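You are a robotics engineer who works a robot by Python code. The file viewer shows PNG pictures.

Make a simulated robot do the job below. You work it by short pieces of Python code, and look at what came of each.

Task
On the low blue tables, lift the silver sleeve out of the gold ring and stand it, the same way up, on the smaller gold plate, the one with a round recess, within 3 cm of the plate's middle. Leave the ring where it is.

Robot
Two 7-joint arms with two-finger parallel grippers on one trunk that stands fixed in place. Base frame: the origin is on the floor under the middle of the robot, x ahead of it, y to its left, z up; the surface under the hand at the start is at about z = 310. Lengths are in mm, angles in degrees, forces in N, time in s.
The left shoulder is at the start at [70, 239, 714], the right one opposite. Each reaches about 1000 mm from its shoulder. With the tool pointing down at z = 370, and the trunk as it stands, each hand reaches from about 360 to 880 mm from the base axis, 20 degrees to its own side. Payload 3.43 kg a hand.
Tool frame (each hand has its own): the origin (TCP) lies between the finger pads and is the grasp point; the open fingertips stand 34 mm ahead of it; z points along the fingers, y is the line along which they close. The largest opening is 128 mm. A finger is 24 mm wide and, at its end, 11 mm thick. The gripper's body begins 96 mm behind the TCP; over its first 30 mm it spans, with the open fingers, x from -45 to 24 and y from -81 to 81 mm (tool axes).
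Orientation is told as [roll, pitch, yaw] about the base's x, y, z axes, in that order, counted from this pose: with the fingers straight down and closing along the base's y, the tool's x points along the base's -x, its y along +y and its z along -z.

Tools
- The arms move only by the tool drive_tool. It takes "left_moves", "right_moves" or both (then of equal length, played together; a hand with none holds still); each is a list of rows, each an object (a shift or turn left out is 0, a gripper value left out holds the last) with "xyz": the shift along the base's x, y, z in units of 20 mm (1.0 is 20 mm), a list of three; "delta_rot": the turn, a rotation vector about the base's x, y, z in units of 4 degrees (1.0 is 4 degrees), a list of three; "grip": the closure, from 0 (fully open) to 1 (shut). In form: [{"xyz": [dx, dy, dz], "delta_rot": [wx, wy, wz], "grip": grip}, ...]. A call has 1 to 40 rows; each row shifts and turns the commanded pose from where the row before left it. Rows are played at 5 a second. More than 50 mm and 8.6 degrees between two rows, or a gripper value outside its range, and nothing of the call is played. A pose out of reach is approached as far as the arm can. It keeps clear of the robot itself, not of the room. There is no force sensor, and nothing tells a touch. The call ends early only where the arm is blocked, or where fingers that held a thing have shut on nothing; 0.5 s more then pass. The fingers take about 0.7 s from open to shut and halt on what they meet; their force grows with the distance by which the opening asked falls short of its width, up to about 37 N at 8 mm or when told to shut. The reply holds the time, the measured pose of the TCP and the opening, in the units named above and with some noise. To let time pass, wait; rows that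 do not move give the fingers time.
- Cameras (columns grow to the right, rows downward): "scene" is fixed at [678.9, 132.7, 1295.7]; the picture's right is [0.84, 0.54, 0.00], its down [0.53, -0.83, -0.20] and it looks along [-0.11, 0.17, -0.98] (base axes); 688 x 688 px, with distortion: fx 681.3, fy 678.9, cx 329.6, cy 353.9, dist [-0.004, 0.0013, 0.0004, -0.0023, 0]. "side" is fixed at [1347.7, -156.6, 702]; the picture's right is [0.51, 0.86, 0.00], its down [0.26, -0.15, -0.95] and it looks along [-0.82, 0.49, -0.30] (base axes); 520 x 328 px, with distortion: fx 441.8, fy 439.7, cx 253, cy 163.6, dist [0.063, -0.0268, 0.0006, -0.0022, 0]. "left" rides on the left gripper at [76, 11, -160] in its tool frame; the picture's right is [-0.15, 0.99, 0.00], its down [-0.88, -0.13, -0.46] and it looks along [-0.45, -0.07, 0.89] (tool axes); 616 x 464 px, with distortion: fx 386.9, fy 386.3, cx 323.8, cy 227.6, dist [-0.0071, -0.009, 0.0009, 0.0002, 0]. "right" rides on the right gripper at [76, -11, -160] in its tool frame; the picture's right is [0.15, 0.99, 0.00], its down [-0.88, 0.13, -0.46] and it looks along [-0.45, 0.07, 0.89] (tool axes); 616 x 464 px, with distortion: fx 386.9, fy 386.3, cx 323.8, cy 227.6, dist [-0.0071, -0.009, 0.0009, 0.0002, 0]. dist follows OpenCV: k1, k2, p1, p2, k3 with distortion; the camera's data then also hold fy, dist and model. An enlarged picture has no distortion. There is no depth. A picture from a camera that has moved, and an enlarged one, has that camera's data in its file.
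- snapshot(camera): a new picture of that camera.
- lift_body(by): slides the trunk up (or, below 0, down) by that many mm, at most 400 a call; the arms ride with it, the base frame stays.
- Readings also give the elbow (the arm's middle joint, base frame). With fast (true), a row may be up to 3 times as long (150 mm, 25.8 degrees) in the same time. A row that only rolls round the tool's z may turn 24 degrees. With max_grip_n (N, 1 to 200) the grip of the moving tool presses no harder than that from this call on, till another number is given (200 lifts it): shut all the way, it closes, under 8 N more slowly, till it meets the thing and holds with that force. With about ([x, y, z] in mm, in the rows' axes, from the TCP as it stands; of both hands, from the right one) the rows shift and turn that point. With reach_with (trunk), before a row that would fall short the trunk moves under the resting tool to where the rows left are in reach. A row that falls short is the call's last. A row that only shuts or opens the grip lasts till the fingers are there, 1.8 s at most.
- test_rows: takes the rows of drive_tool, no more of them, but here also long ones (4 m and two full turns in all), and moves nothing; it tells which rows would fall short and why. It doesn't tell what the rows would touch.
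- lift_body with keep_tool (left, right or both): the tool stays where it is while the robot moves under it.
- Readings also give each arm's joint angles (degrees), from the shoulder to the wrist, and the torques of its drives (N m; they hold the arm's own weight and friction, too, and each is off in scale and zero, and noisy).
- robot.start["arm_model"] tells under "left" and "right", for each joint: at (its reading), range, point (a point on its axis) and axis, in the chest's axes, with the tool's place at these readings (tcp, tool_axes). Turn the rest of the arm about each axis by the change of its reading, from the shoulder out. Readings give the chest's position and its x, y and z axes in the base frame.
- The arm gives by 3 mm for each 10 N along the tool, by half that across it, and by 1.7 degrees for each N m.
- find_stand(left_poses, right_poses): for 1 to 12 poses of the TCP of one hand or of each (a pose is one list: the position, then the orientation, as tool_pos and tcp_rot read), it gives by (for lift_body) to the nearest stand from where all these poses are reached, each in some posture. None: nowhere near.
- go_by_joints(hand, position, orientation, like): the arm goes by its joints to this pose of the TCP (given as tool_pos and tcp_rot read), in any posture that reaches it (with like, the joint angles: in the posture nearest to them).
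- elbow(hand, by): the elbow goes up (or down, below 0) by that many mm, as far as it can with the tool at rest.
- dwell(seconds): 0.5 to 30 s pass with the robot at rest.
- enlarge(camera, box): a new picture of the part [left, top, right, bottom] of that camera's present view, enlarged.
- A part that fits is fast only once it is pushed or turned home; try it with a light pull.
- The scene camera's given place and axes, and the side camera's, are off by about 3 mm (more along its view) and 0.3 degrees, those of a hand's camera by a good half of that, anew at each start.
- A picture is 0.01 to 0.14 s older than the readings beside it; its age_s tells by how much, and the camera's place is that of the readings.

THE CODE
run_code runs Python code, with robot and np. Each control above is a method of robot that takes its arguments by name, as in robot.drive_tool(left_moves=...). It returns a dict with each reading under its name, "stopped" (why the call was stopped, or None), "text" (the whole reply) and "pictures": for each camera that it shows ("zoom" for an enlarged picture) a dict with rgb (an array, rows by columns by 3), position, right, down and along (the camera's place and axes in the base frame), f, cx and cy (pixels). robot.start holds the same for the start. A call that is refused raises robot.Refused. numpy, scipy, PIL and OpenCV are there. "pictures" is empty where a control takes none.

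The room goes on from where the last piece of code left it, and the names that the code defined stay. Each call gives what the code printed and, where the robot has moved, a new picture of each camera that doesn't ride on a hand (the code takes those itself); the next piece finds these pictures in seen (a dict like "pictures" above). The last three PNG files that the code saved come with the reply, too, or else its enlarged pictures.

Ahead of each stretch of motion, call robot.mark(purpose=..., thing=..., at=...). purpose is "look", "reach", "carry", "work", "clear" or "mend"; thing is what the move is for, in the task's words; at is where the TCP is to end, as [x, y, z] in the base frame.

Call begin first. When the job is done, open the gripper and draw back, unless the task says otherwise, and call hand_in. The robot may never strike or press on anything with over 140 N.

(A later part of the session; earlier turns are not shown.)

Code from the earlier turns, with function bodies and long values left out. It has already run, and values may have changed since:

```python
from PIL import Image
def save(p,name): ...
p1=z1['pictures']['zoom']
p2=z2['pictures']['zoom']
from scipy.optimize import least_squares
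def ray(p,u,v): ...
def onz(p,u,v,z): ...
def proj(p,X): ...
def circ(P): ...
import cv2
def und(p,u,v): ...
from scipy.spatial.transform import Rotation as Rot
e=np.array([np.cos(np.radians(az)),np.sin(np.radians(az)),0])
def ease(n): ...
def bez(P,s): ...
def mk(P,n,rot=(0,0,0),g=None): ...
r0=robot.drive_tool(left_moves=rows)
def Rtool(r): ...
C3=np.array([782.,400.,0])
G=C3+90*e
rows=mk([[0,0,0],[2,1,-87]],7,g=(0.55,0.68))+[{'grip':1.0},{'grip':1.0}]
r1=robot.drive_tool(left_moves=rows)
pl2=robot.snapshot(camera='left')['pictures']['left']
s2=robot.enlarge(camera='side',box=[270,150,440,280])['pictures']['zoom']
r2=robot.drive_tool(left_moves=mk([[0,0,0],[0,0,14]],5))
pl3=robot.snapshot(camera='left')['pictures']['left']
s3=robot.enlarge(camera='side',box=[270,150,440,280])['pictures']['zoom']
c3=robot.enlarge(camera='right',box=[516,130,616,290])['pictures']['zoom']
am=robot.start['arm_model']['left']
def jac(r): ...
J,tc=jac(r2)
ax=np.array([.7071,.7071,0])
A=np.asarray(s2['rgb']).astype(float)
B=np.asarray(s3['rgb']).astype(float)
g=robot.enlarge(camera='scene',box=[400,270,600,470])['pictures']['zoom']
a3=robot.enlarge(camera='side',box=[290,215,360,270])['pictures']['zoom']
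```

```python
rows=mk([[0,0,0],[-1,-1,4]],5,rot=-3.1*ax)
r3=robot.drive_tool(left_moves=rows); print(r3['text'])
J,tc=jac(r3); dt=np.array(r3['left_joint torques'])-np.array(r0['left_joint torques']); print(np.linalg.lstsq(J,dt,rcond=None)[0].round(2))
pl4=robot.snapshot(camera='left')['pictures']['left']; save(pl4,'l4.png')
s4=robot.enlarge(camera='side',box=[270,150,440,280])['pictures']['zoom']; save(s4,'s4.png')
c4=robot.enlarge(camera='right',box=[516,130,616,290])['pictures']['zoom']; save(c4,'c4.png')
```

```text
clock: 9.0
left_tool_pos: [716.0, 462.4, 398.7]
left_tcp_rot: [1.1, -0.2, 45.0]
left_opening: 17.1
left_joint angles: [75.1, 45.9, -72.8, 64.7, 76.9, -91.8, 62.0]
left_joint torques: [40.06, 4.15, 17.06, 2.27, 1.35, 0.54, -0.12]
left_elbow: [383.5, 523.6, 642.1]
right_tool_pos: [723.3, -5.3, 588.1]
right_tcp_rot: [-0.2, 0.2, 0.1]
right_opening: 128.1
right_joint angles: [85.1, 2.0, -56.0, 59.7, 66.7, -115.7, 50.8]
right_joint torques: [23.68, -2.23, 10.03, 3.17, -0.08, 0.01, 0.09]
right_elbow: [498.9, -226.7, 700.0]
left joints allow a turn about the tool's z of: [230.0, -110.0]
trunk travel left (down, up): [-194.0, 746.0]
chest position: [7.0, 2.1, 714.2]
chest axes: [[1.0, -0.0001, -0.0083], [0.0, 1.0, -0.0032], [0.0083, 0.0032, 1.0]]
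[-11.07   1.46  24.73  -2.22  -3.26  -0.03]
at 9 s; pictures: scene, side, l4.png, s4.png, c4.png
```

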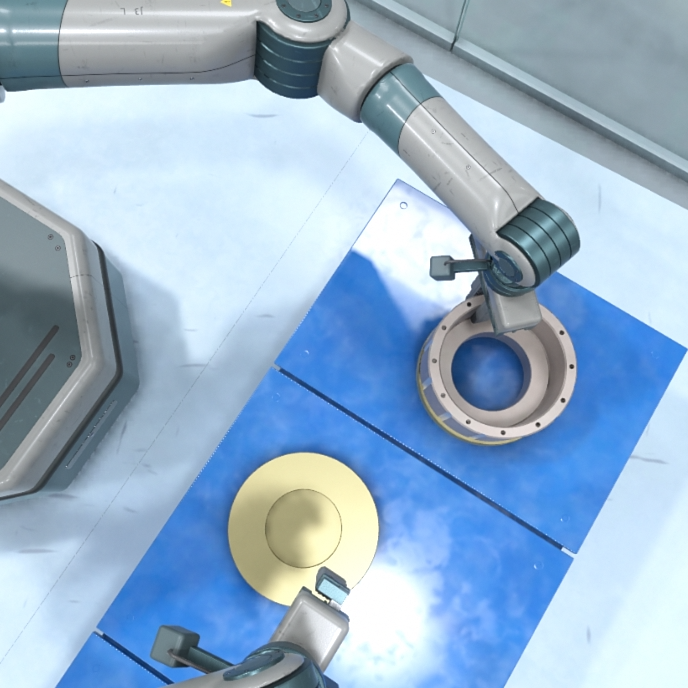

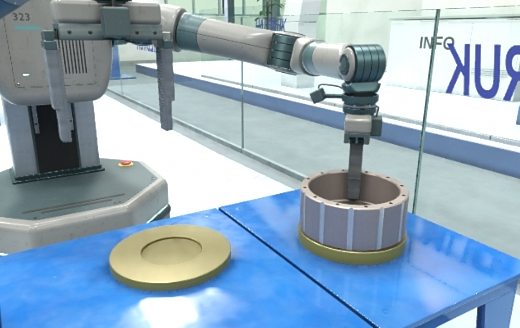

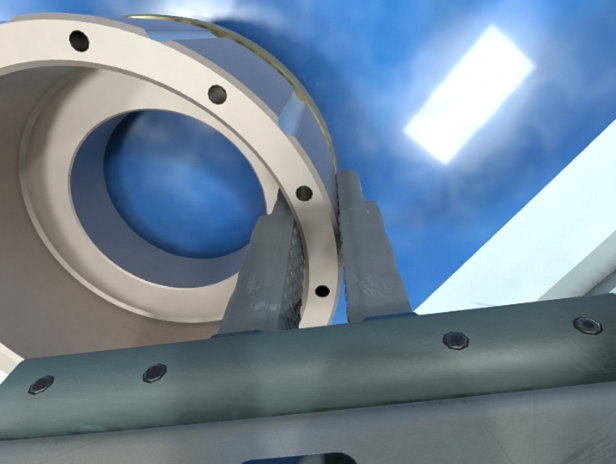

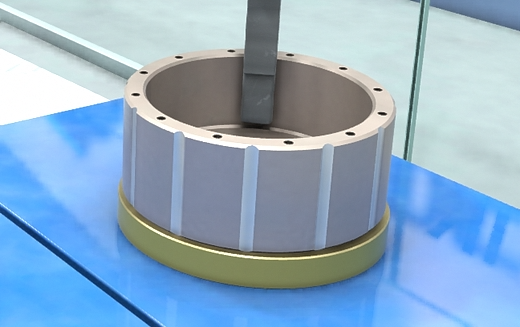

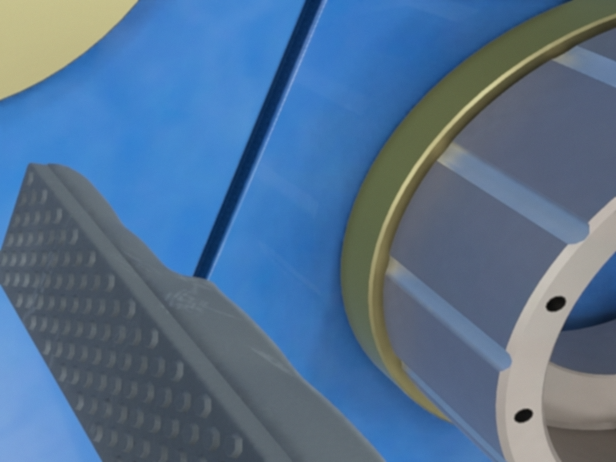

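```python
from scipy import ndimage as ni
def holes(p,guess,rad):
    im=np.asarray(p['rgb']).astype(float).mean(2); out=[]
    for u,v in guess:
        for it in range(3):
            u0,v0=int(round(u)),int(round(v))
            w=im[max(v0-rad[1],0):v0+rad[1]+1,max(u0-rad[0],0):u0+rad[0]+1]
            lo,hi=w.min(),np.percentile(w,85); m=w<(lo+hi)/2
            L,n=ni.label(m); k=L[np.unravel_index(np.argmin(w),w.shape)]; m=ni.binary_dilation(L==k)
            wt=np.clip((hi-w)/(hi-lo)*1.5-.25,0,1)*m; cy,cx=ni.center_of_mass(wt); u,v=cx+max(u0-rad[0],0),cy+max(v0-rad[1],0)
        out.append((u,v))
    return np.array(out)
def model(x,azs,rb=90.3):
    a_=np.radians(azs); L=np.c_[rb*np.cos(a_),rb*np.sin(a_),0*a_]
    return Rot.from_rotvec(np.radians(x[3:6])).apply(L)+x[:3]
azs_sc=np.array([60,30,0,-30,-60,-90,-120,-150,180,150]); azs_sd=np.array([30,0,-30,-60,-90,-120,60,120,150,180])
def fit(psc,psd,x0):
    x=np.array(x0,float)
    for it in range(2):
        a1=holes(psc,proj(psc,model(x,azs_sc)),(13,13)); a2=holes(psd,proj(psd,model(x,azs_sd)),(8,4))
        s=least_squares(lambda x:np.r_[(proj(psc,model(x,azs_sc))-a1).ravel()*.5,(proj(psd,model(x,azs_sd))-a2).ravel()],x,loss='soft_l1',f_scale=.5); x=s.x
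    return x.round(2),np.abs(s.fun).max().round(2)
print('start',fit(p1,p2,[780.5,399.5,413.5,0,0,0]))
print('r2',fit(g,s3,[781,398.5,417,1.3,1.3,0]))
g4=robot.enlarge(camera='scene',box=[400,270,600,470])['pictures']['zoom']; save(g4,'g4.png')
s4b=robot.enlarge(camera='side',box=[270,150,440,280])['pictures']['zoom']
print('r3',fit(g4,s4,[781,398.5,417,1.3,1.3,0]),fit(g4,s4b,[781,398.5,417,1.3,1.3,0]))
a4=robot.enlarge(camera='side',box=[290,215,360,270])['pictures']['zoom']; save(a4,'a4.png')
rr=robot.snapshot(camera='left'); pl4b=rr['pictures']['left']; save(pl4b,'l4b.png'); print(rr['text'])
```

```text
start (array([ 7.8039e+02,  3.9864e+02,  4.1378e+02, -4.0000e-02, -2.3000e-01,
       -9.0000e-02]), np.float64(1.63))
r2 (array([ 7.8145e+02,  3.9781e+02,  4.1664e+02,  1.1000e+00,  1.0500e+00,
       -5.0000e-02]), np.float64(1.55))
r3 (array([7.8045e+02, 3.9744e+02, 4.1678e+02, 1.4800e+00, 7.7000e-01,
       1.9000e-01]), np.float64(1.62)) (array([7.8045e+02, 3.9744e+02, 4.1678e+02, 1.4800e+00, 7.7000e-01,
       2.0000e-01]), np.float64(1.63))
taken
at 9 s; pictures: g4.png, a4.png, l4b.png
```

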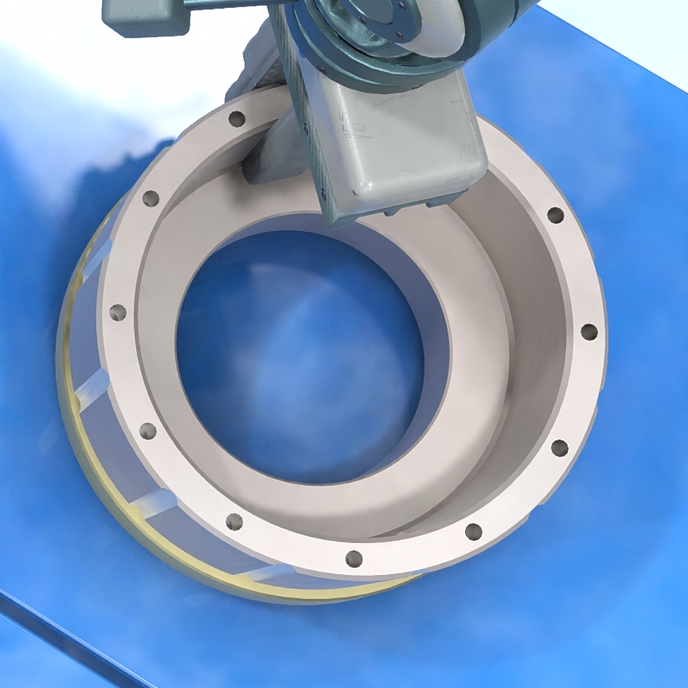

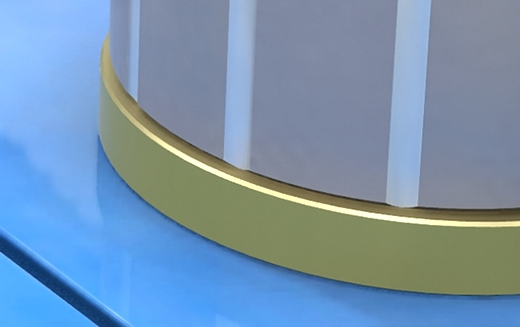

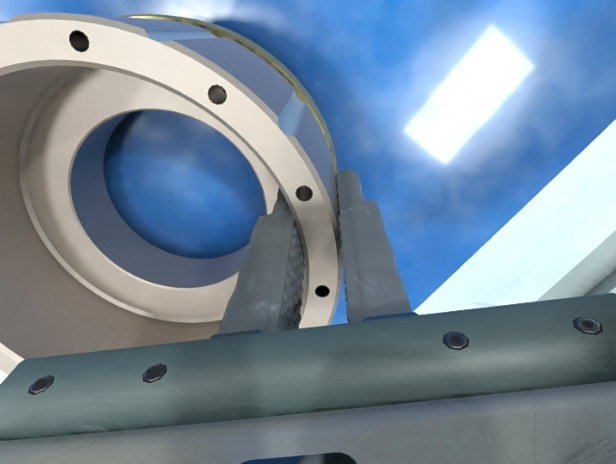

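```python
rows=mk([[0,0,0],[1,0.5,9]],6,rot=-1.6*ax)
r4=robot.drive_tool(left_moves=rows); print(r4['text'])
J,tc=jac(r4); dt=np.array(r4['left_joint torques'])-np.array(r0['left_joint torques']); print(np.linalg.lstsq(J,dt,rcond=None)[0].round(2))
pl5=robot.snapshot(camera='left')['pictures']['left']; save(pl5,'l5.png')
s5=robot.enlarge(camera='side',box=[270,150,440,280])['pictures']['zoom']; save(s5,'s5.png')
g5=robot.enlarge(camera='scene',box=[400,270,600,470])['pictures']['zoom']; save(g5,'g5.png')
try: print(fit(g5,s5,[780.5,398.5,416.8+r4['left_tool_pos'][2]-398.7+1,0.7,0.7,0]))
except Exception as ex: print(ex)
```

```text
clock: 10.5
left_tool_pos: [716.9, 463.0, 407.3]
left_tcp_rot: [-1.2, 0.3, 44.8]
left_opening: 20.7
left_joint angles: [75.2, 46.8, -71.5, 65.3, 78.1, -91.3, 61.5]
left_joint torques: [40.92, 5.11, 16.31, 1.17, 0.91, 0.57, -0.07]
left_elbow: [376.6, 530.4, 641.9]
right_tool_pos: [723.4, -5.1, 587.6]
right_tcp_rot: [-0.2, 0.2, 0.1]
right_opening: 128.1
right_joint angles: [85.1, 2.0, -56.0, 59.7, 66.6, -115.6, 50.8]
right_joint torques: [23.62, -2.51, 9.91, 2.88, -0.08, 0.01, 0.1]
right_elbow: [498.9, -226.7, 700.0]
left joints allow a turn about the tool's z of: [230.0, -110.0]
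trunk travel left (down, up): [-194.0, 746.0]
chest position: [6.9, 2.1, 714.3]
chest axes: [[1.0, -0.0002, -0.0082], [0.0001, 1.0, -0.0033], [0.0082, 0.0033, 1.0]]
[-6.21e+00  4.00e+00  2.51e+01 -1.76e+00 -2.00e+00  1.00e-02]
(array([ 7.8188e+02,  3.9529e+02,  4.2562e+02, -1.5200e+00, -1.1000e-01,
       -3.5000e-01]), np.float64(15.58))
at 10 s; pictures: scene, side, l5.png, s5.png, g5.png
```

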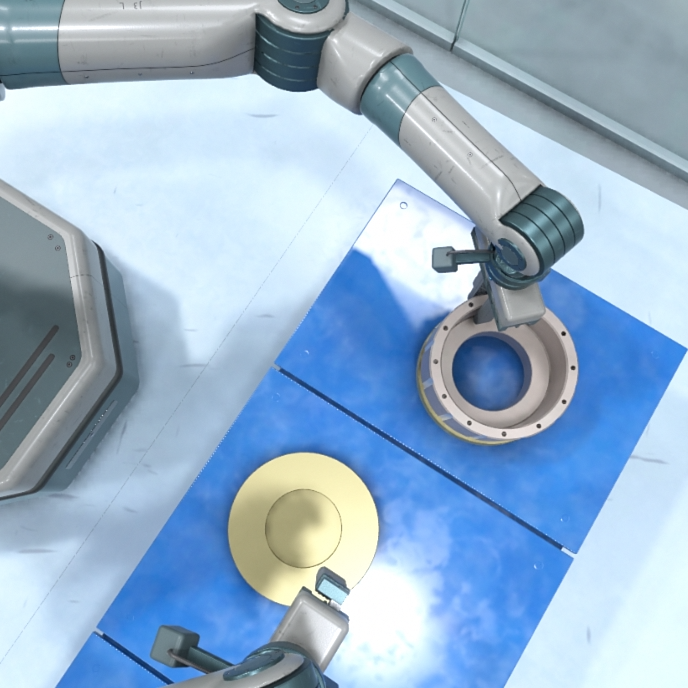

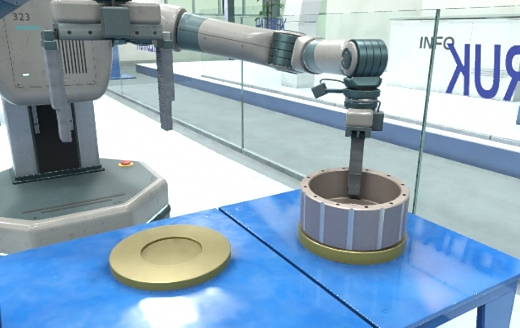

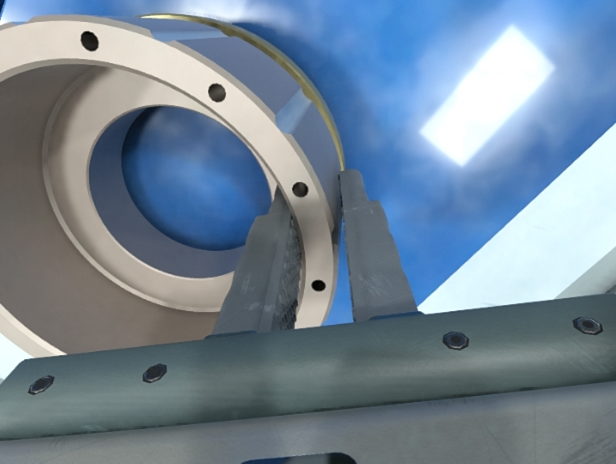

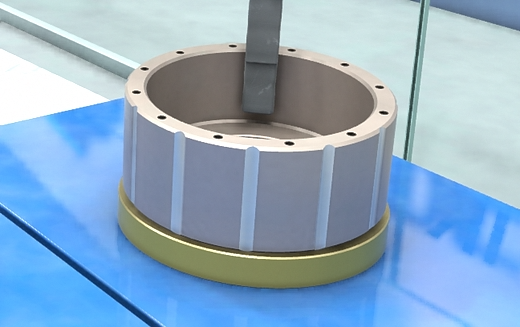

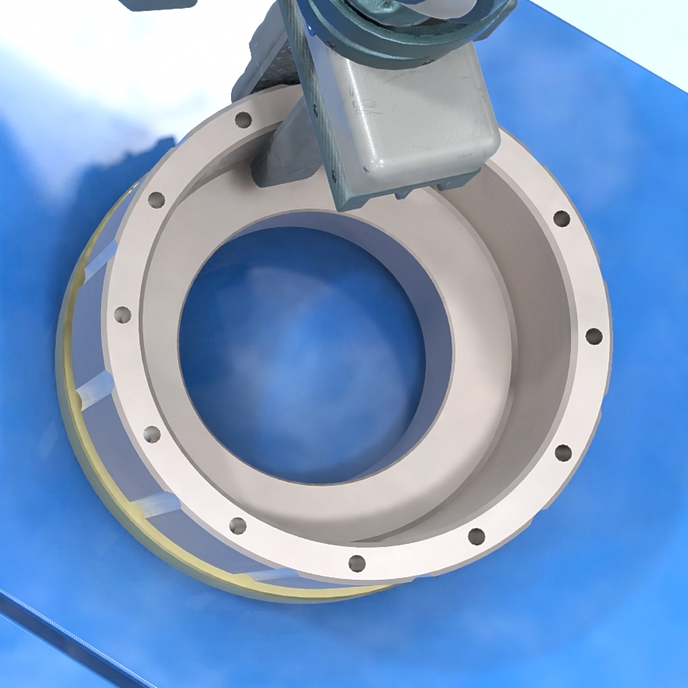

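```python
def rgrasp(azr,tl,D=24):
    n=np.array([np.cos(np.radians(azr)),np.sin(np.radians(azr)),0]); u=np.cross([0,0,1],n); t=np.radians(tl)
    u2=12*np.cos(t); u1=-u2-(D+12*np.sin(t))*np.tan(t); half=(u2-u1)/2; mid=(u1+u2)/2
    rin=np.sqrt(82.2**2-half**2)
    P=C3+n*(rin+98.3)/2+u*(-34*np.sin(t)-mid)+[0,0,413-D+34*np.cos(t)]
    return P,[0,-tl,azr+90],n,u,98.3-rin
SR=np.array(robot.start['right_tool_pos'])
def pad(rows,n): return rows+[{'xyz':[0,0,0]} for _ in range(n-len(rows))]
back=mk([[0,0,0],[0,0.5,-25.5]],7,rot=4.7*ax)
for azr,tl in ((-60,55),(-60,60),(-75,50),(-75,55),(-45,60)):
    P,o,n,u,w=rgrasp(azr,tl); rv=Rot.from_euler('xyz',o,degrees=True).as_rotvec(degrees=True)
    preR=P+[0,0,55]-15*u
    rr_=mk([SR,SR+[30,110,-10],preR+[0,0,50]-40*u+20*n,preR],16,rot=rv,g=(0,0.55))+mk([preR,P],6)
    print(azr,tl,P.round(1),round(w,1),robot.test_rows(left_moves=pad(back,len(rr_)),right_moves=rr_)['text'],'|',robot.find_stand(right_poses=[[*P,*o]])['text'])
```

```text
-60 55 [822.4 322.6 408.5] 22.2 right hand would fall short: row 20, 21, 22 (row 20: joint 2 at its end (1 is at the shoulder); short by 7.0 mm and 0.0 degrees; the last pose is in reach with the trunk moved by -100.0 mm; with reach_with the robot looks for a place from which the rows are in reach) | by: None
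-60 60 [825.4 325.6 406. ] 24.3 right hand would fall short: row 21, 22 (row 21: joint 2 at its end (1 is at the shoulder); short by 9.0 mm and 0.0 degrees; the last pose is in reach with the trunk moved by -50.0 mm; with reach_with the robot looks for a place from which the rows are in reach) | by: None
-75 50 [798.7 313.5 410.9] 20.8 right hand would fall short: row 14, 15, 18, 19, 20, 21 (row 14: joint 2 at its end (1 is at the shoulder); short by 8.0 mm and 2.0 degrees; no clear posture reaches the last pose from here; with reach_with the robot looks for a place from which the rows are in reach) | by: None
-75 55 [801.  314.8 408.5] 22.2 right hand would fall short: row 18, 19, 20, 21 (row 18: joint 2 at its end (1 is at the shoulder); short by 8.0 mm and 0.0 degrees; no clear posture reaches the last pose from here; with reach_with the robot looks for a place from which the rows are in reach) | by: None
-45 60 [843.2 339.3 406. ] 24.3 right hand would fall short: row 18, 19, 20, 21 (row 18: joint 2 at its end (1 is at the shoulder); short by 8.0 mm and 0.0 degrees; no clear posture reaches the last pose from here; with reach_with the robot looks for a place from which the rows are in reach) | by: None
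at 10 s; pictures: scene, side
```

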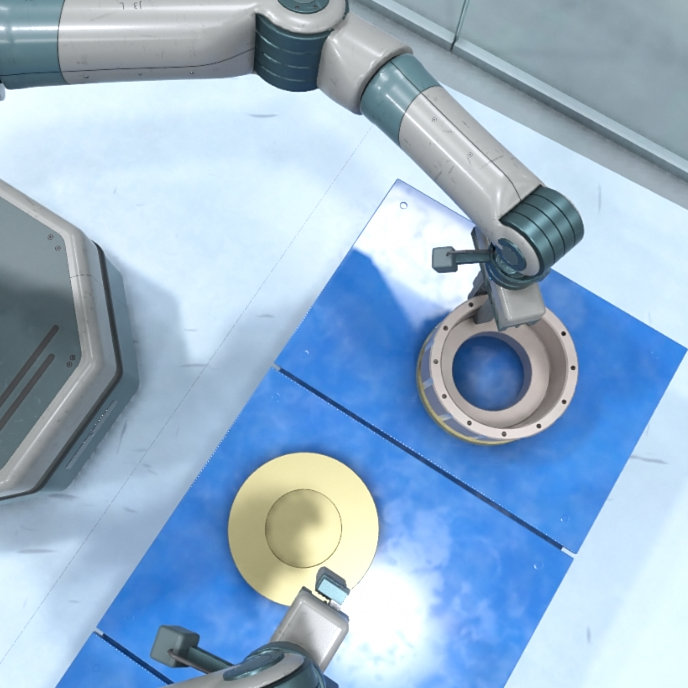

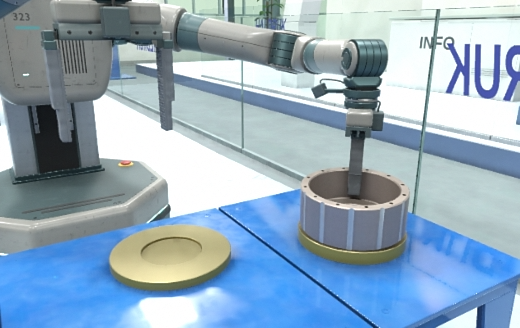

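```python
def fk(hand,qd):
    m=robot.start['arm_model'][hand]
    q=np.array(qd)-np.array(m['at']); P=np.array(m['point'],float); A=np.array(m['axis'],float); tcp=np.array(m['tcp'],float); T=np.array(m['tool_axes'],float).T
    for i in range(7):
        Ri=Rot.from_rotvec(A[i]/np.linalg.norm(A[i])*np.radians(q[i])).as_matrix()
        for j in range(i+1,7): P[j]=P[i]+Ri@(P[j]-P[i]); A[j]=Ri@A[j]
        tcp=P[i]+Ri@(tcp-P[i]); T=Ri@T
    return tcp,T,P
CA=np.array(r1['chest axes']).T; CP=np.array(r1['chest position'])
def ik(hand,pos,o,dz,q0):
    m=robot.start['arm_model'][hand]; rg=np.array(m['range']); Rt=Rot.from_euler('xyz',o,degrees=True).as_matrix()@np.diag([-1,1,-1])
    q0=np.clip(q0,rg[:,0]+.1,rg[:,1]-.1)
    def f_(q):
        t,T,_=fk(hand,q); return np.r_[CA@t+CP+[0,0,dz]-pos,3*Rot.from_matrix(CA@T@Rt.T).as_rotvec(degrees=True),0.01*(q-q0)]
    s=least_squares(f_,q0,bounds=(rg[:,0],rg[:,1])); return s.x.round(1),np.abs(s.fun[:6]).max().round(1),(CA@fk(hand,s.x)[2][3]+CP+[0,0,dz]).round()
PL=np.array([673,77.5,0]); dXY=PL-C3
for dz in (-100,-125):
  for azr,tl,D in ((-60,60,19),(-58,62,19),(-60,57,20)):
    P,o,n,u,w=rgrasp(azr,tl,D)
    q=ik('right',P,o,dz,[85,-15,-85,45,50,-40,40]); print(dz,azr,tl,D,P.round(1),round(w,1),q); print('   at plate',ik('right',P+dXY+[0,0,13],o,dz,q[0]))
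  for off in ([0,0,392],[0,0,450],dXY+[0,0,450],dXY+[0,0,405],dXY+[0,0,500]): print('  left',ik('left',G+off,[0,0,45],dz,r1['left_joint angles']))
```

```text
-100 -60 60 19 [822.1 322.6 411. ] 22.4 (array([ 80.8, -20.6, -87.9,  40.4,  36.1, -39.9,  53.6]), np.float64(0.0), array([455., -58., 553.]))
   at plate (array([ 77.2,  30.4, -84.6, 111.3,  27.7, -58.1,  64.5]), np.float64(0.0), array([ 447., -428.,  531.]))
-100 -58 62 19 [826.1 325.3 410. ] 23.2 (array([ 79.9, -20.3, -87.4,  39.8,  34.6, -36.4,  52.6]), np.float64(0.0), array([455., -60., 547.]))
   at plate (array([ 75.5,  30.8, -83.5, 110.6,  26.1, -54.8,  62.7]), np.float64(0.0), array([ 443., -431.,  521.]))
-100 -60 57 20 [821.1 321.6 411.5] 21.6 (array([ 82. , -21.6, -87.9,  38.1,  42.1, -41.1,  49. ]), np.float64(0.0), array([453., -52., 561.]))
   at plate (array([ 78.5,  30. , -84.4, 110.6,  32.4, -59.5,  62.5]), np.float64(0.0), array([ 450., -425.,  539.]))
  left (array([ 82.4,  45.8, -71.7,  63.6,  79.4, -99. ,  61.1]), np.float64(0.0), array([389., 525., 581.]))
  left (array([  87.4,   45.2,  -71.1,   62.4,   80.3, -104.1,   60.7]), np.float64(0.0), array([394., 521., 609.]))
  left (array([  86.1,   30.3,  -72.8,   98.5,   88.8, -105.5,  112.6]), np.float64(0.0), array([455., 429., 597.]))
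  left (array([  81.5,   30.6,  -73.2,   99.4,   84.7, -103.3,  112.1]), np.float64(0.0), array([452., 431., 566.]))
  left (array([  91.1,   29.7,  -72.4,   96.6,   93.1, -107.9,  112.6]), np.float64(0.0), array([457., 424., 631.]))
-125 -60 60 19 [822.1 322.6 411. ] 22.4 (array([ 83. , -20.2, -87.2,  41.7,  38.1, -41.6,  52.7]), np.float64(0.0), array([458., -61., 542.]))
   at plate (array([ 79.7,  30.5, -84. , 111.9,  30.7, -59.2,  64. ]), np.float64(0.0), array([ 450., -429.,  523.]))
-125 -58 62 19 [826.1 325.3 410. ] 23.2 (array([ 82.1, -19.8, -86.8,  41.4,  36.7, -38.2,  51.7]), np.float64(0.0), array([459., -64., 536.]))
   at plate (array([ 78.1,  30.9, -83. , 111.2,  29.1, -55.9,  62.3]), np.float64(0.0), array([ 447., -432.,  513.]))
-125 -60 57 20 [821.1 321.6 411.5] 21.6 (array([ 84.1, -21.2, -87.1,  39.4,  43.9, -42.9,  48.2]), np.float64(0.0), array([456., -54., 550.]))
   at plate (array([ 81. ,  30. , -83.8, 111.1,  35.4, -60.6,  61.9]), np.float64(0.0), array([ 453., -426.,  531.]))
  left (array([  84.5,   45.6,  -71.4,   63.3,   79.8, -101.2,   61. ]), np.float64(0.0), array([391., 524., 568.]))
  left (array([  89.6,   44.6,  -71. ,   61.3,   80.5, -106.2,   60.3]), np.float64(0.0), array([397., 518., 597.]))
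  left (array([  88.6,   30. ,  -72.6,   97.7,   91. , -106.7,  112.6]), np.float64(0.0), array([457., 427., 589.]))
  left (array([  84. ,   30.5,  -73. ,   99. ,   87. , -104.5,  112.4]), np.float64(0.0), array([454., 430., 558.]))
  left (array([  93.6,   29.2,  -72.1,   95.3,   95.1, -109.2,  112.4]), np.float64(0.0), array([458., 421., 623.]))
at 10 s; pictures: none, as the robot has not moved
```

```python
robot.mark(purpose='mend',thing='silver sleeve',at=(G+[0,0,392]).tolist())
r5=robot.drive_tool(left_moves=back); print(r5['text'])
P,o,n,u,w=rgrasp(-60,60,19)
if r5['stopped'] is None and r5['left_opening']<19.5:
    robot.mark(purpose='reach',thing='silver sleeve',at=P.tolist())
    r6=robot.lift_body(by=-110,keep_tool='left'); print(r6['text'])
pl6=robot.snapshot(camera='left')['pictures']['left']; save(pl6,'l6.png')
s6=robot.enlarge(camera='side',box=[270,150,440,280])['pictures']['zoom']; save(s6,'s6.png')
g6=robot.enlarge(camera='scene',box=[400,270,600,470])['pictures']['zoom']; save(g6,'g6.png')
print(fit(g6,s6,[780.4,398.6,413.8,0,0,0]))
```

```text
clock: 12.2
left_tool_pos: [717.9, 464.7, 397.8]
left_tcp_rot: [-0.1, 0.1, 44.7]
left_opening: 16.5
left_joint angles: [74.5, 45.6, -71.8, 63.1, 77.2, -91.1, 60.3]
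left_joint torques: [24.9, 0.2, 8.48, 1.39, 0.61, 2.74, 0.03]
left_elbow: [382.4, 523.4, 640.6]
right_tool_pos: [721.6, -6.0, 587.8]
right_tcp_rot: [-0.1, 0.1, 0.1]
right_opening: 128.1
right_joint angles: [85.0, 1.9, -56.1, 59.3, 66.5, -115.5, 50.5]
right_joint torques: [24.02, -3.06, 9.78, 2.33, -0.13, 0.12, 0.02]
right_elbow: [500.9, -228.3, 697.9]
left joints allow a turn about the tool's z of: [230.0, -110.0]
trunk travel left (down, up): [-194.0, 746.0]
chest position: [2.1, 1.9, 713.8]
chest axes: [[1.0, 0.0002, -0.0046], [-0.0003, 1.0, -0.0016], [0.0046, 0.0016, 1.0]]
clock: 14.6
left_tool_pos: [718.1, 464.4, 397.8]
left_tcp_rot: [-0.1, 0.1, 44.8]
left_opening: 16.5
left_joint angles: [84.4, 46.3, -72.6, 64.3, 80.5, -100.0, 61.3]
left_joint torques: [22.41, -2.23, 6.74, 1.23, 0.66, 1.47, 0.25]
left_elbow: [386.7, 529.8, 584.0]
right_tool_pos: [722.6, -5.2, 480.5]
right_tcp_rot: [-0.1, 0.1, 0.1]
right_opening: 128.1
right_joint angles: [85.2, 1.7, -56.2, 59.0, 66.5, -115.4, 50.3]
right_joint torques: [23.5, -2.64, 9.71, 2.46, -0.09, 0.12, 0.05]
right_elbow: [500.2, -224.5, 585.1]
trunk travel left (down, up): [-84.0, 856.0]
chest position: [2.7, 0.9, 605.2]
chest axes: [[1.0, 0.0002, -0.0044], [-0.0002, 1.0, -0.0015], [0.0044, 0.0015, 1.0]]
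(array([ 7.8175e+02,  3.9944e+02,  4.1372e+02, -4.0000e-02, -2.4000e-01,
       -1.4000e-01]), np.float64(1.58))
at 15 s; pictures: scene, side, l6.png, s6.png, g6.png
```

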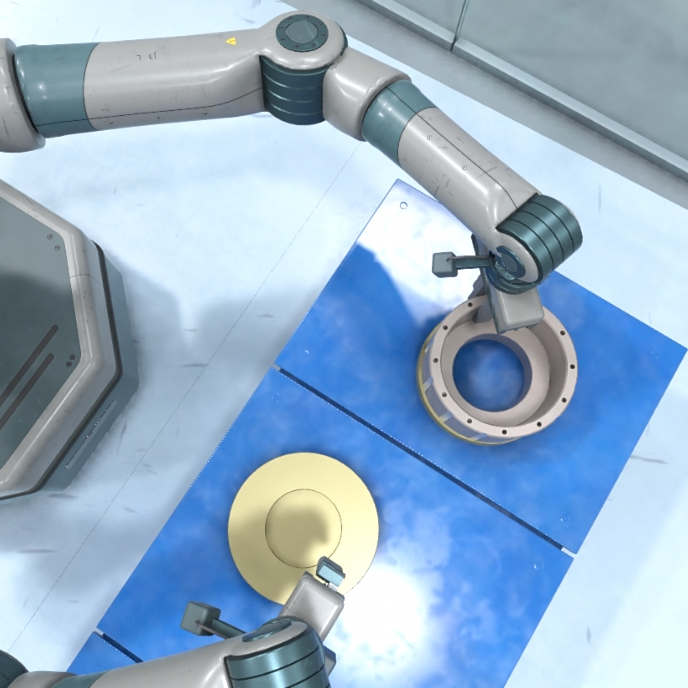

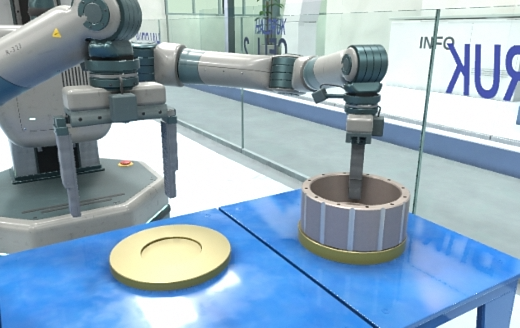

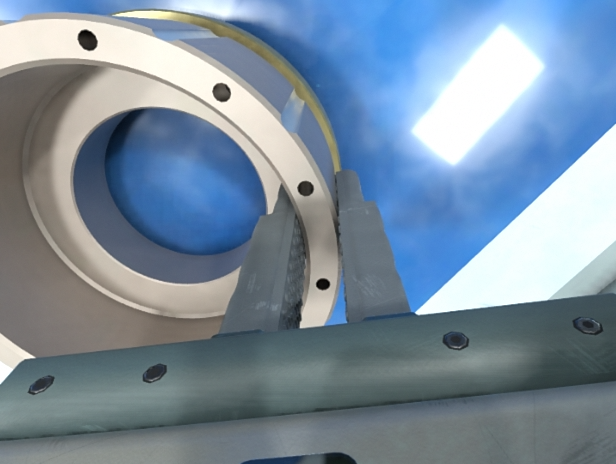

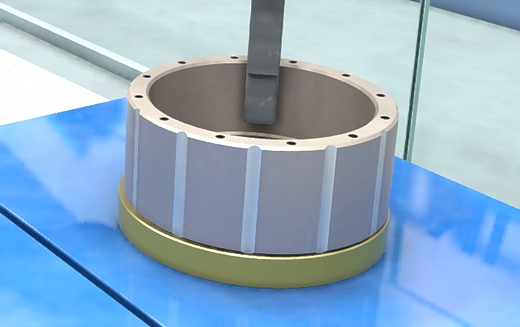

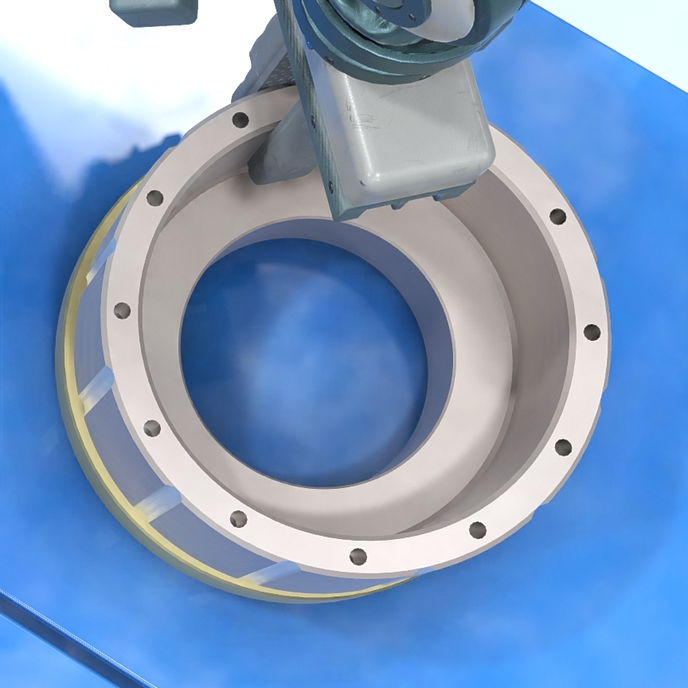

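```python
C3=np.array([783.0,401.0,0]); P,o,n,u,w=rgrasp(-60,60,19); rv=Rot.from_euler('xyz',o,degrees=True).as_rotvec(degrees=True)
SR=np.array(r6['right_tool_pos']); preR=P+[0,0,52]-15*u
appr=mk([SR,SR+[25,100,15],preR+[0,0,35]-45*u+40*n,preR],15,rot=rv,g=(0,0.55))
t=robot.test_rows(right_moves=appr+mk([preR,P+[0,0,25],P],6)); print(P,t['text'])
if 'every row' in t['text']:
    robot.mark(purpose='reach',thing='silver sleeve',at=P.tolist())
    r7=robot.drive_tool(right_moves=appr); print(r7['text'])
    pr7=robot.snapshot(camera='right')['pictures']['right']; save(pr7,'r7.png')
    s7=robot.enlarge(camera='side',box=[230,100,440,280])['pictures']['zoom']; save(s7,'s7.png')
    g7=robot.enlarge(camera='scene',box=[380,270,620,510])['pictures']['zoom']; save(g7,'g7.png')
```

```text
[823.10517001 323.55504578 411.        ] every row is in reach
clock: 18.9
left_tool_pos: [717.8, 464.5, 396.8]
left_tcp_rot: [0.0, -0.2, 44.8]
left_opening: 16.5
left_joint angles: [84.4, 46.3, -72.7, 64.5, 80.4, -100.0, 61.6]
left_joint torques: [22.17, -2.38, 6.64, 1.39, 1.22, 0.71, 0.03]
left_elbow: [386.7, 529.8, 584.0]
right_tool_pos: [809.2, 315.2, 463.4]
right_tcp_rot: [-0.2, -60.0, 30.2]
right_opening: 58.4
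right_joint angles: [81.6, -17.1, -76.6, 51.5, 31.8, -51.0, 49.6]
right_joint torques: [22.23, -4.97, 10.94, 2.21, -0.55, 0.78, 0.07]
right_elbow: [467.7, -84.1, 555.0]
right joints allow a turn about the tool's z of: [90.0, -200.0]
trunk travel left (down, up): [-84.0, 856.0]
chest position: [3.6, 1.4, 603.4]
chest axes: [[1.0, 0.0, -0.0045], [0.0, 1.0, -0.0024], [0.0045, 0.0024, 1.0]]
at 19 s; pictures: scene, side, r7.png, s7.png, g7.png
```

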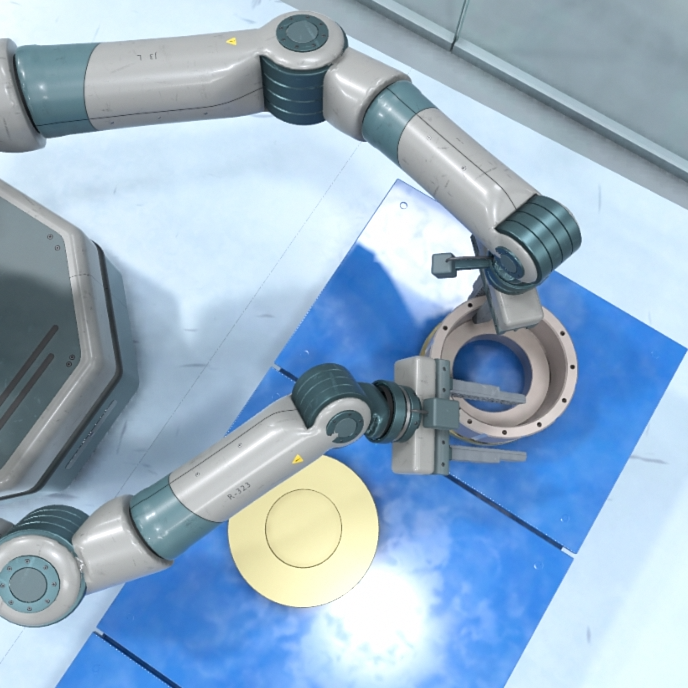

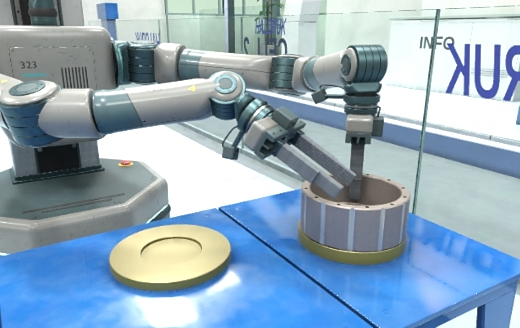

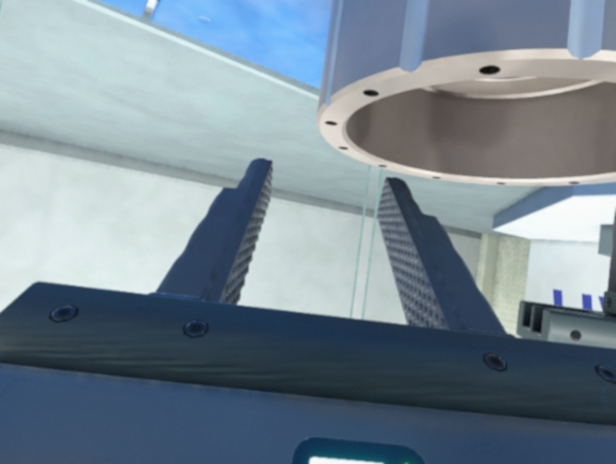

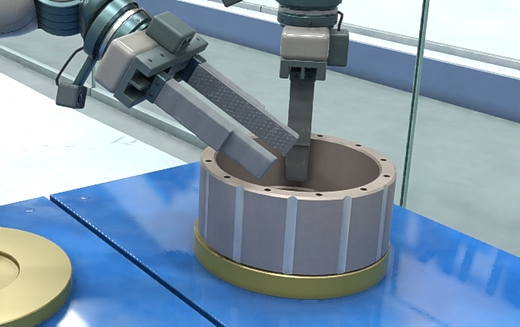

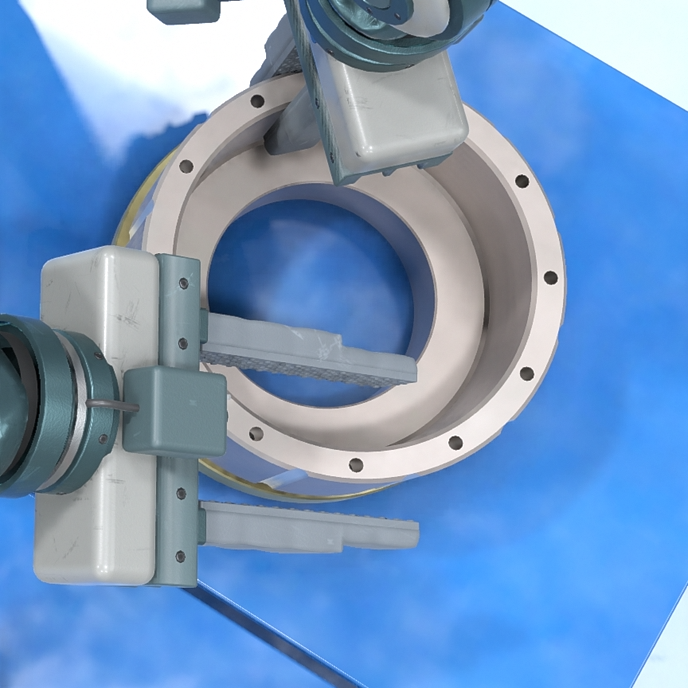

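```python
Rr=Rot.from_euler('xyz',r7['right_tcp_rot'],degrees=True).as_matrix()@np.diag([-1,1,-1]); Tr=np.array(r7['right_tool_pos'])
for sy in (-1,1): print(proj(g7,[Tr+Rr@[sx,sy*29.2,34] for sx in (-12,12)]).round(1), proj(s7,[Tr+Rr@[sx,sy*29.2,34] for sx in (-12,12)]).round(1))
print(proj(g7,model(np.array([783,401,413,0,0,0.]),np.array([-90,-60,-30]))).round(1))
print(proj(pr7,model(np.array([783,401,413,0,0,0.]),np.array([-120,-90,-60,-30,0,30]))).round(1))
print(proj(pr7,[Tr+Rr@[12,sy*29.2,34] for sy in (-1,1)]).round(1))
P2,_,_,_,w2=rgrasp(-60,60,22); print(P2,w2)
dn=mk([preR,P2+[0,0,25],P2],6,g=(0.55,0.66)); print(robot.test_rows(right_moves=dn)['text'])
```

```text
[[421.3 515.8]
 [380.5 517.8]] [[279.6 157.7]
 [265.1 177.3]]
[[419.1 380.6]
 [378.9 385.7]] [[299.2 138.9]
 [285.3 157.6]]
[[259.7 431.2]
 [359.2 462.2]
 [458.4 439.9]]
[[483.9  67.4]
 [365.3  91.9]
 [326.6 122.7]
 [339.7 148.1]
 [379.3 166.1]
 [433.6 177.8]]
[[270.1 160.4]
 [380.5 176.2]]
[825.07294356 325.34291444 408.        ] 23.485140289496826
every row is in reach
at 19 s; pictures: scene, side
```

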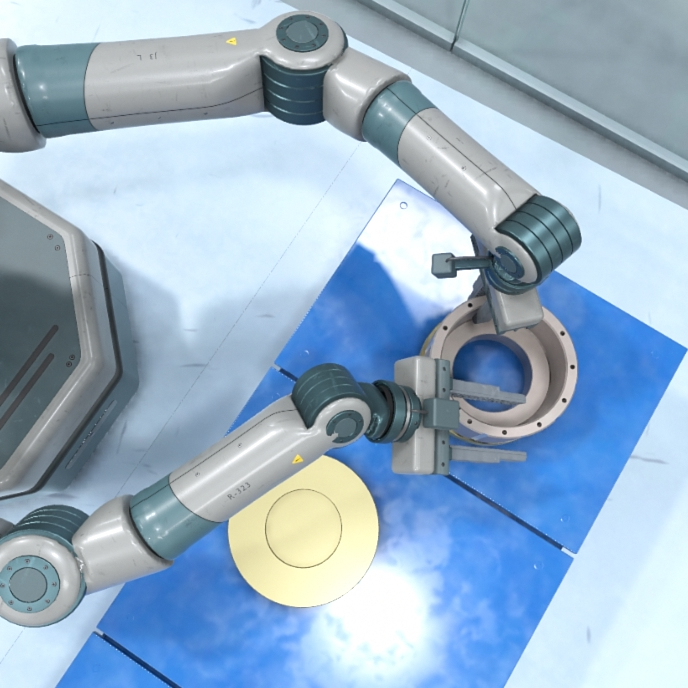

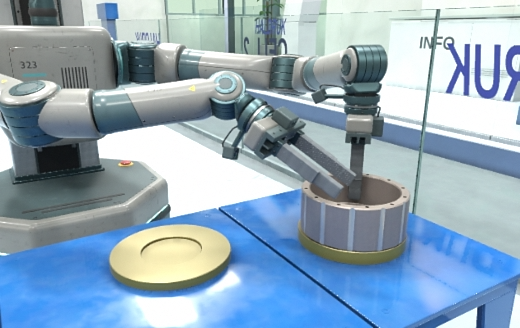

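```python
robot.mark(purpose='reach',thing='silver sleeve',at=P2.tolist())
r8=robot.drive_tool(right_moves=dn+[{'grip':0.7},{'grip':1.0},{'grip':1.0}]); print(r8['text'])
pr8=robot.snapshot(camera='right')['pictures']['right']; save(pr8,'r8.png')
s8=robot.enlarge(camera='side',box=[230,100,440,280])['pictures']['zoom']; save(s8,'s8.png')
g8=robot.enlarge(camera='scene',box=[380,270,620,510])['pictures']['zoom']; save(g8,'g8.png')
```

```text
clock: 21.5
left_tool_pos: [717.7, 464.2, 396.6]
left_tcp_rot: [0.0, -0.1, 45.1]
left_opening: 16.5
left_joint angles: [84.4, 46.3, -72.6, 64.6, 80.4, -100.0, 61.8]
left_joint torques: [22.31, -1.07, 6.09, 0.76, 0.45, 0.68, 0.12]
left_elbow: [386.7, 529.8, 584.0]
right_tool_pos: [824.3, 324.4, 407.5]
right_tcp_rot: [0.0, -59.9, 30.1]
right_opening: 22.5
right_joint angles: [77.6, -21.1, -77.3, 40.9, 29.6, -43.1, 47.4]
right_joint torques: [22.93, -7.37, 9.14, 1.99, -0.82, 0.65, 0.15]
right_elbow: [450.3, -57.4, 526.3]
right joints allow a turn about the tool's z of: [50.0, -240.0]
trunk travel left (down, up): [-84.0, 856.0]
chest position: [3.6, 1.4, 603.4]
chest axes: [[1.0, 0.0, -0.0045], [0.0, 1.0, -0.0025], [0.0045, 0.0025, 1.0]]
at 22 s; pictures: scene, side, r8.png, s8.png, g8.png
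```

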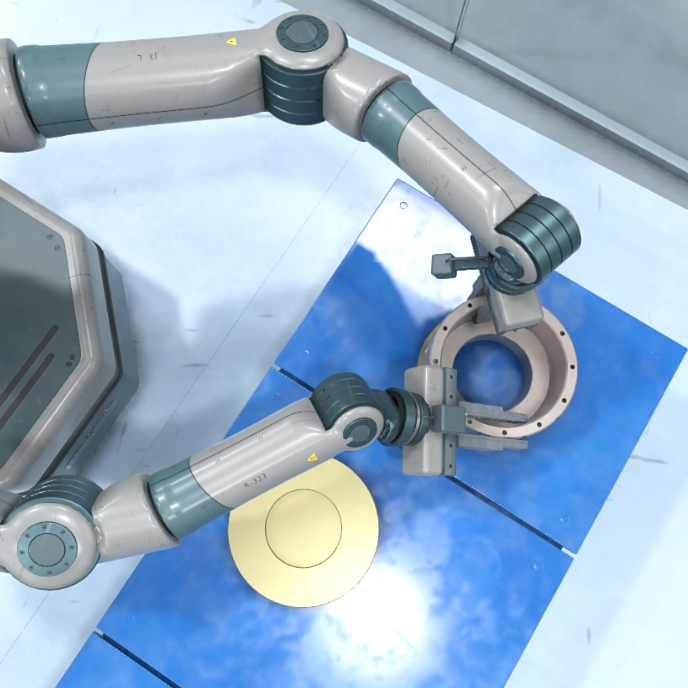

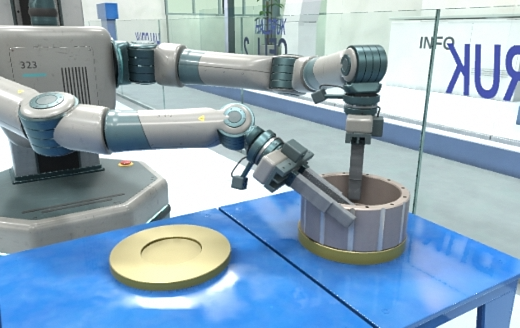

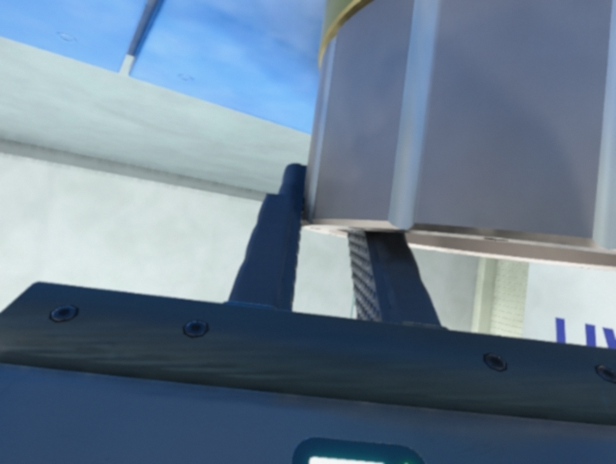

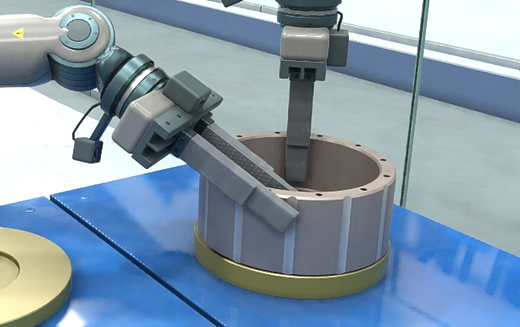

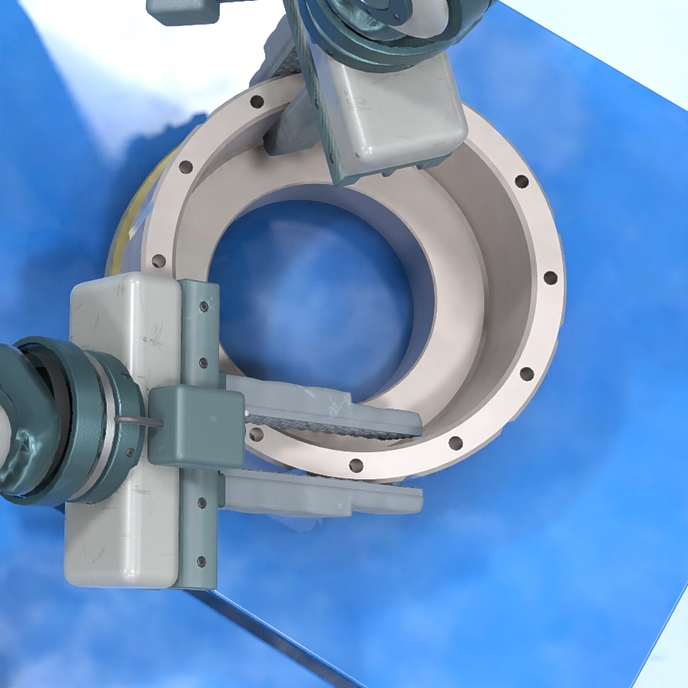

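```python
upL=mk([[0,0,0],[-2,-1.3,12],[-2,-1.3,55]],10); upR=mk([[0,0,0],[-2,-1.3,9],[-2,-1.3,52]],10)
t=robot.test_rows(left_moves=upL,right_moves=upR); print(t['text'])
if 'every row' in t['text']:
    robot.mark(purpose='carry',thing='silver sleeve',at=[716,463,446])
    r9=robot.drive_tool(left_moves=upL,right_moves=upR); print(r9['text'])
    pr9=robot.snapshot(camera='right')['pictures']['right']; save(pr9,'r9.png')
    s9=robot.enlarge(camera='side',box=[230,100,440,280])['pictures']['zoom']; save(s9,'s9.png')
    pl9=robot.snapshot(camera='left')['pictures']['left']; save(pl9,'l9.png')
```

```text
every row is in reach
clock: 24.0
left_tool_pos: [716.8, 462.4, 445.9]
left_tcp_rot: [0.4, 0.1, 44.6]
left_opening: 16.5
left_joint angles: [88.8, 45.6, -71.8, 64.1, 81.0, -105.3, 61.9]
left_joint torques: [34.36, -0.06, 11.87, -0.04, 0.05, -0.13, 0.11]
left_elbow: [390.3, 525.2, 605.3]
right_tool_pos: [821.2, 323.8, 456.7]
right_tcp_rot: [0.2, -59.2, 29.9]
right_opening: 22.0
right_joint angles: [82.1, -19.6, -76.3, 44.9, 34.3, -47.9, 46.2]
right_joint torques: [28.97, -3.36, 13.91, 3.3, -1.85, 2.66, 0.02]
right_elbow: [459.7, -66.5, 556.3]
left joints allow a turn about the tool's z of: [230.0, -110.0]
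right joints allow a turn about the tool's z of: [130.0, -240.0]
trunk travel left (down, up): [-84.0, 856.0]
chest position: [3.9, 3.3, 603.6]
chest axes: [[1.0, 0.0, -0.008], [0.0, 1.0, -0.0041], [0.008, 0.0041, 1.0]]
at 24 s; pictures: scene, side, r9.png, s9.png, l9.png
```

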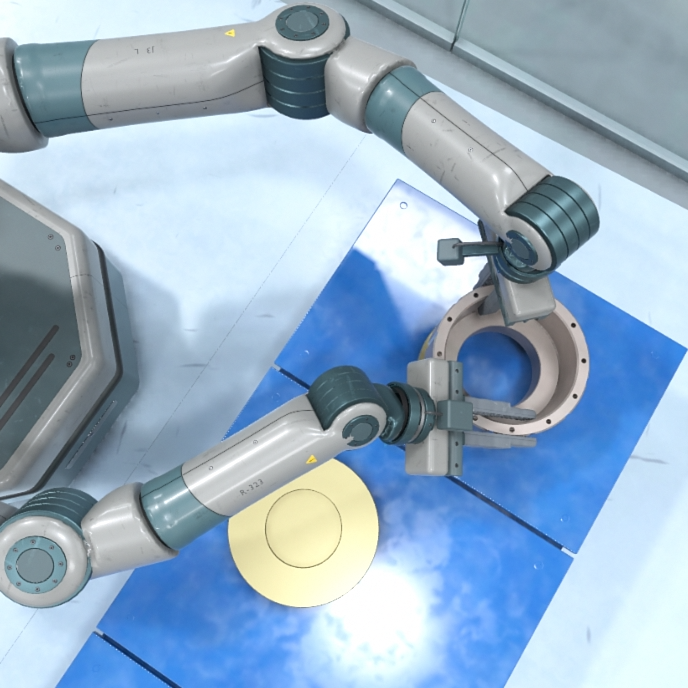

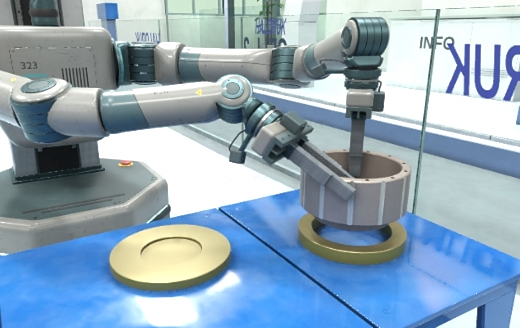

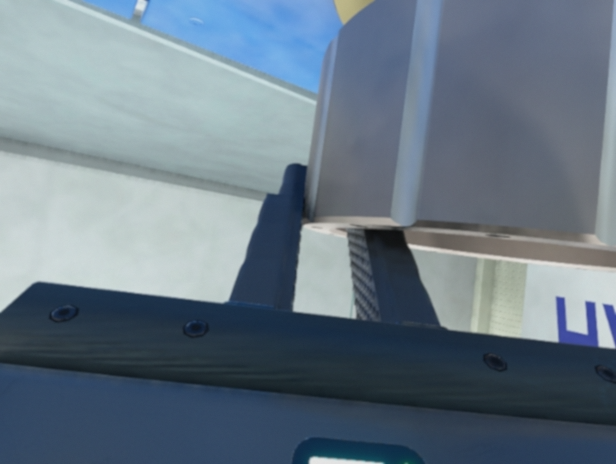

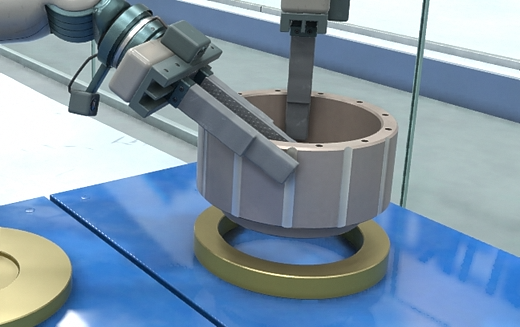

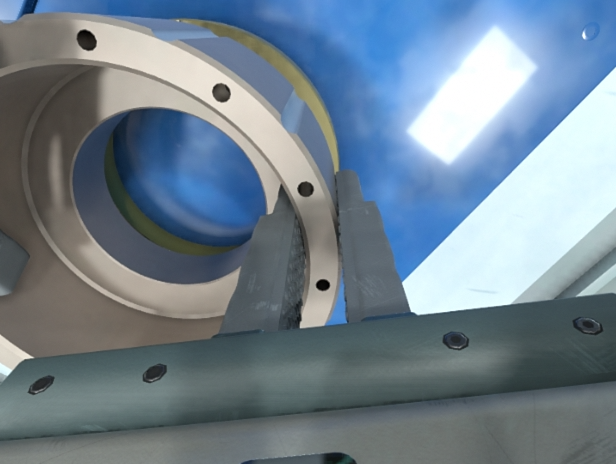

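```python
zz=robot.enlarge(camera='side',box=[290,190,420,272])['pictures']['zoom']
im=np.ascontiguousarray(zz['rgb']).astype(np.uint8).copy(); im=cv2.resize(im,None,fx=2,fy=2)
def drawc(im,p,c,r,z,col,k=2):
    a_=np.radians(np.arange(0,360,6))
    for u_,v_ in proj(p,np.c_[c[0]+r*np.cos(a_),c[1]+r*np.sin(a_),z+0*a_]): cv2.circle(im,(int(round(k*u_)),int(round(k*v_))),1,col,-1)
drawc(im,zz,(778.7,400.1),102,310,(255,0,0)); drawc(im,zz,(778.7,400.1),102,332,(255,0,0)); drawc(im,zz,(778.7,400.1),78,332,(255,0,0)); drawc(im,zz,(778,399.5),74,360,(0,255,0))
Image.fromarray(im).save('ov.png')
car=mk([[0,0,0],[-40,-120,4],[-107,-323,8],[-107,-323,-20]],22)
print(max(np.linalg.norm(r['xyz'])*20 for r in car)); print(np.cumsum([r['xyz'] for r in car],0)[::3].round(2)*20)
low=mk([[0,0,0],[0,0,-22]],6)
print(robot.test_rows(left_moves=car+low,right_moves=car+low)['text'])
```

```text
29.71555054799705
[[  -0.8   -2.2    0. ]
 [ -11.   -33.     1. ]
 [ -32.   -96.4    2.4]
 [ -59.4 -179.     2.6]
 [ -84.8 -255.8   -0.6]
 [-100.8 -304.4   -7.6]
 [-106.4 -321.4  -16. ]
 [-107.  -323.   -20. ]]
every row is in reach
at 24 s; pictures: scene, side, ov.png
```

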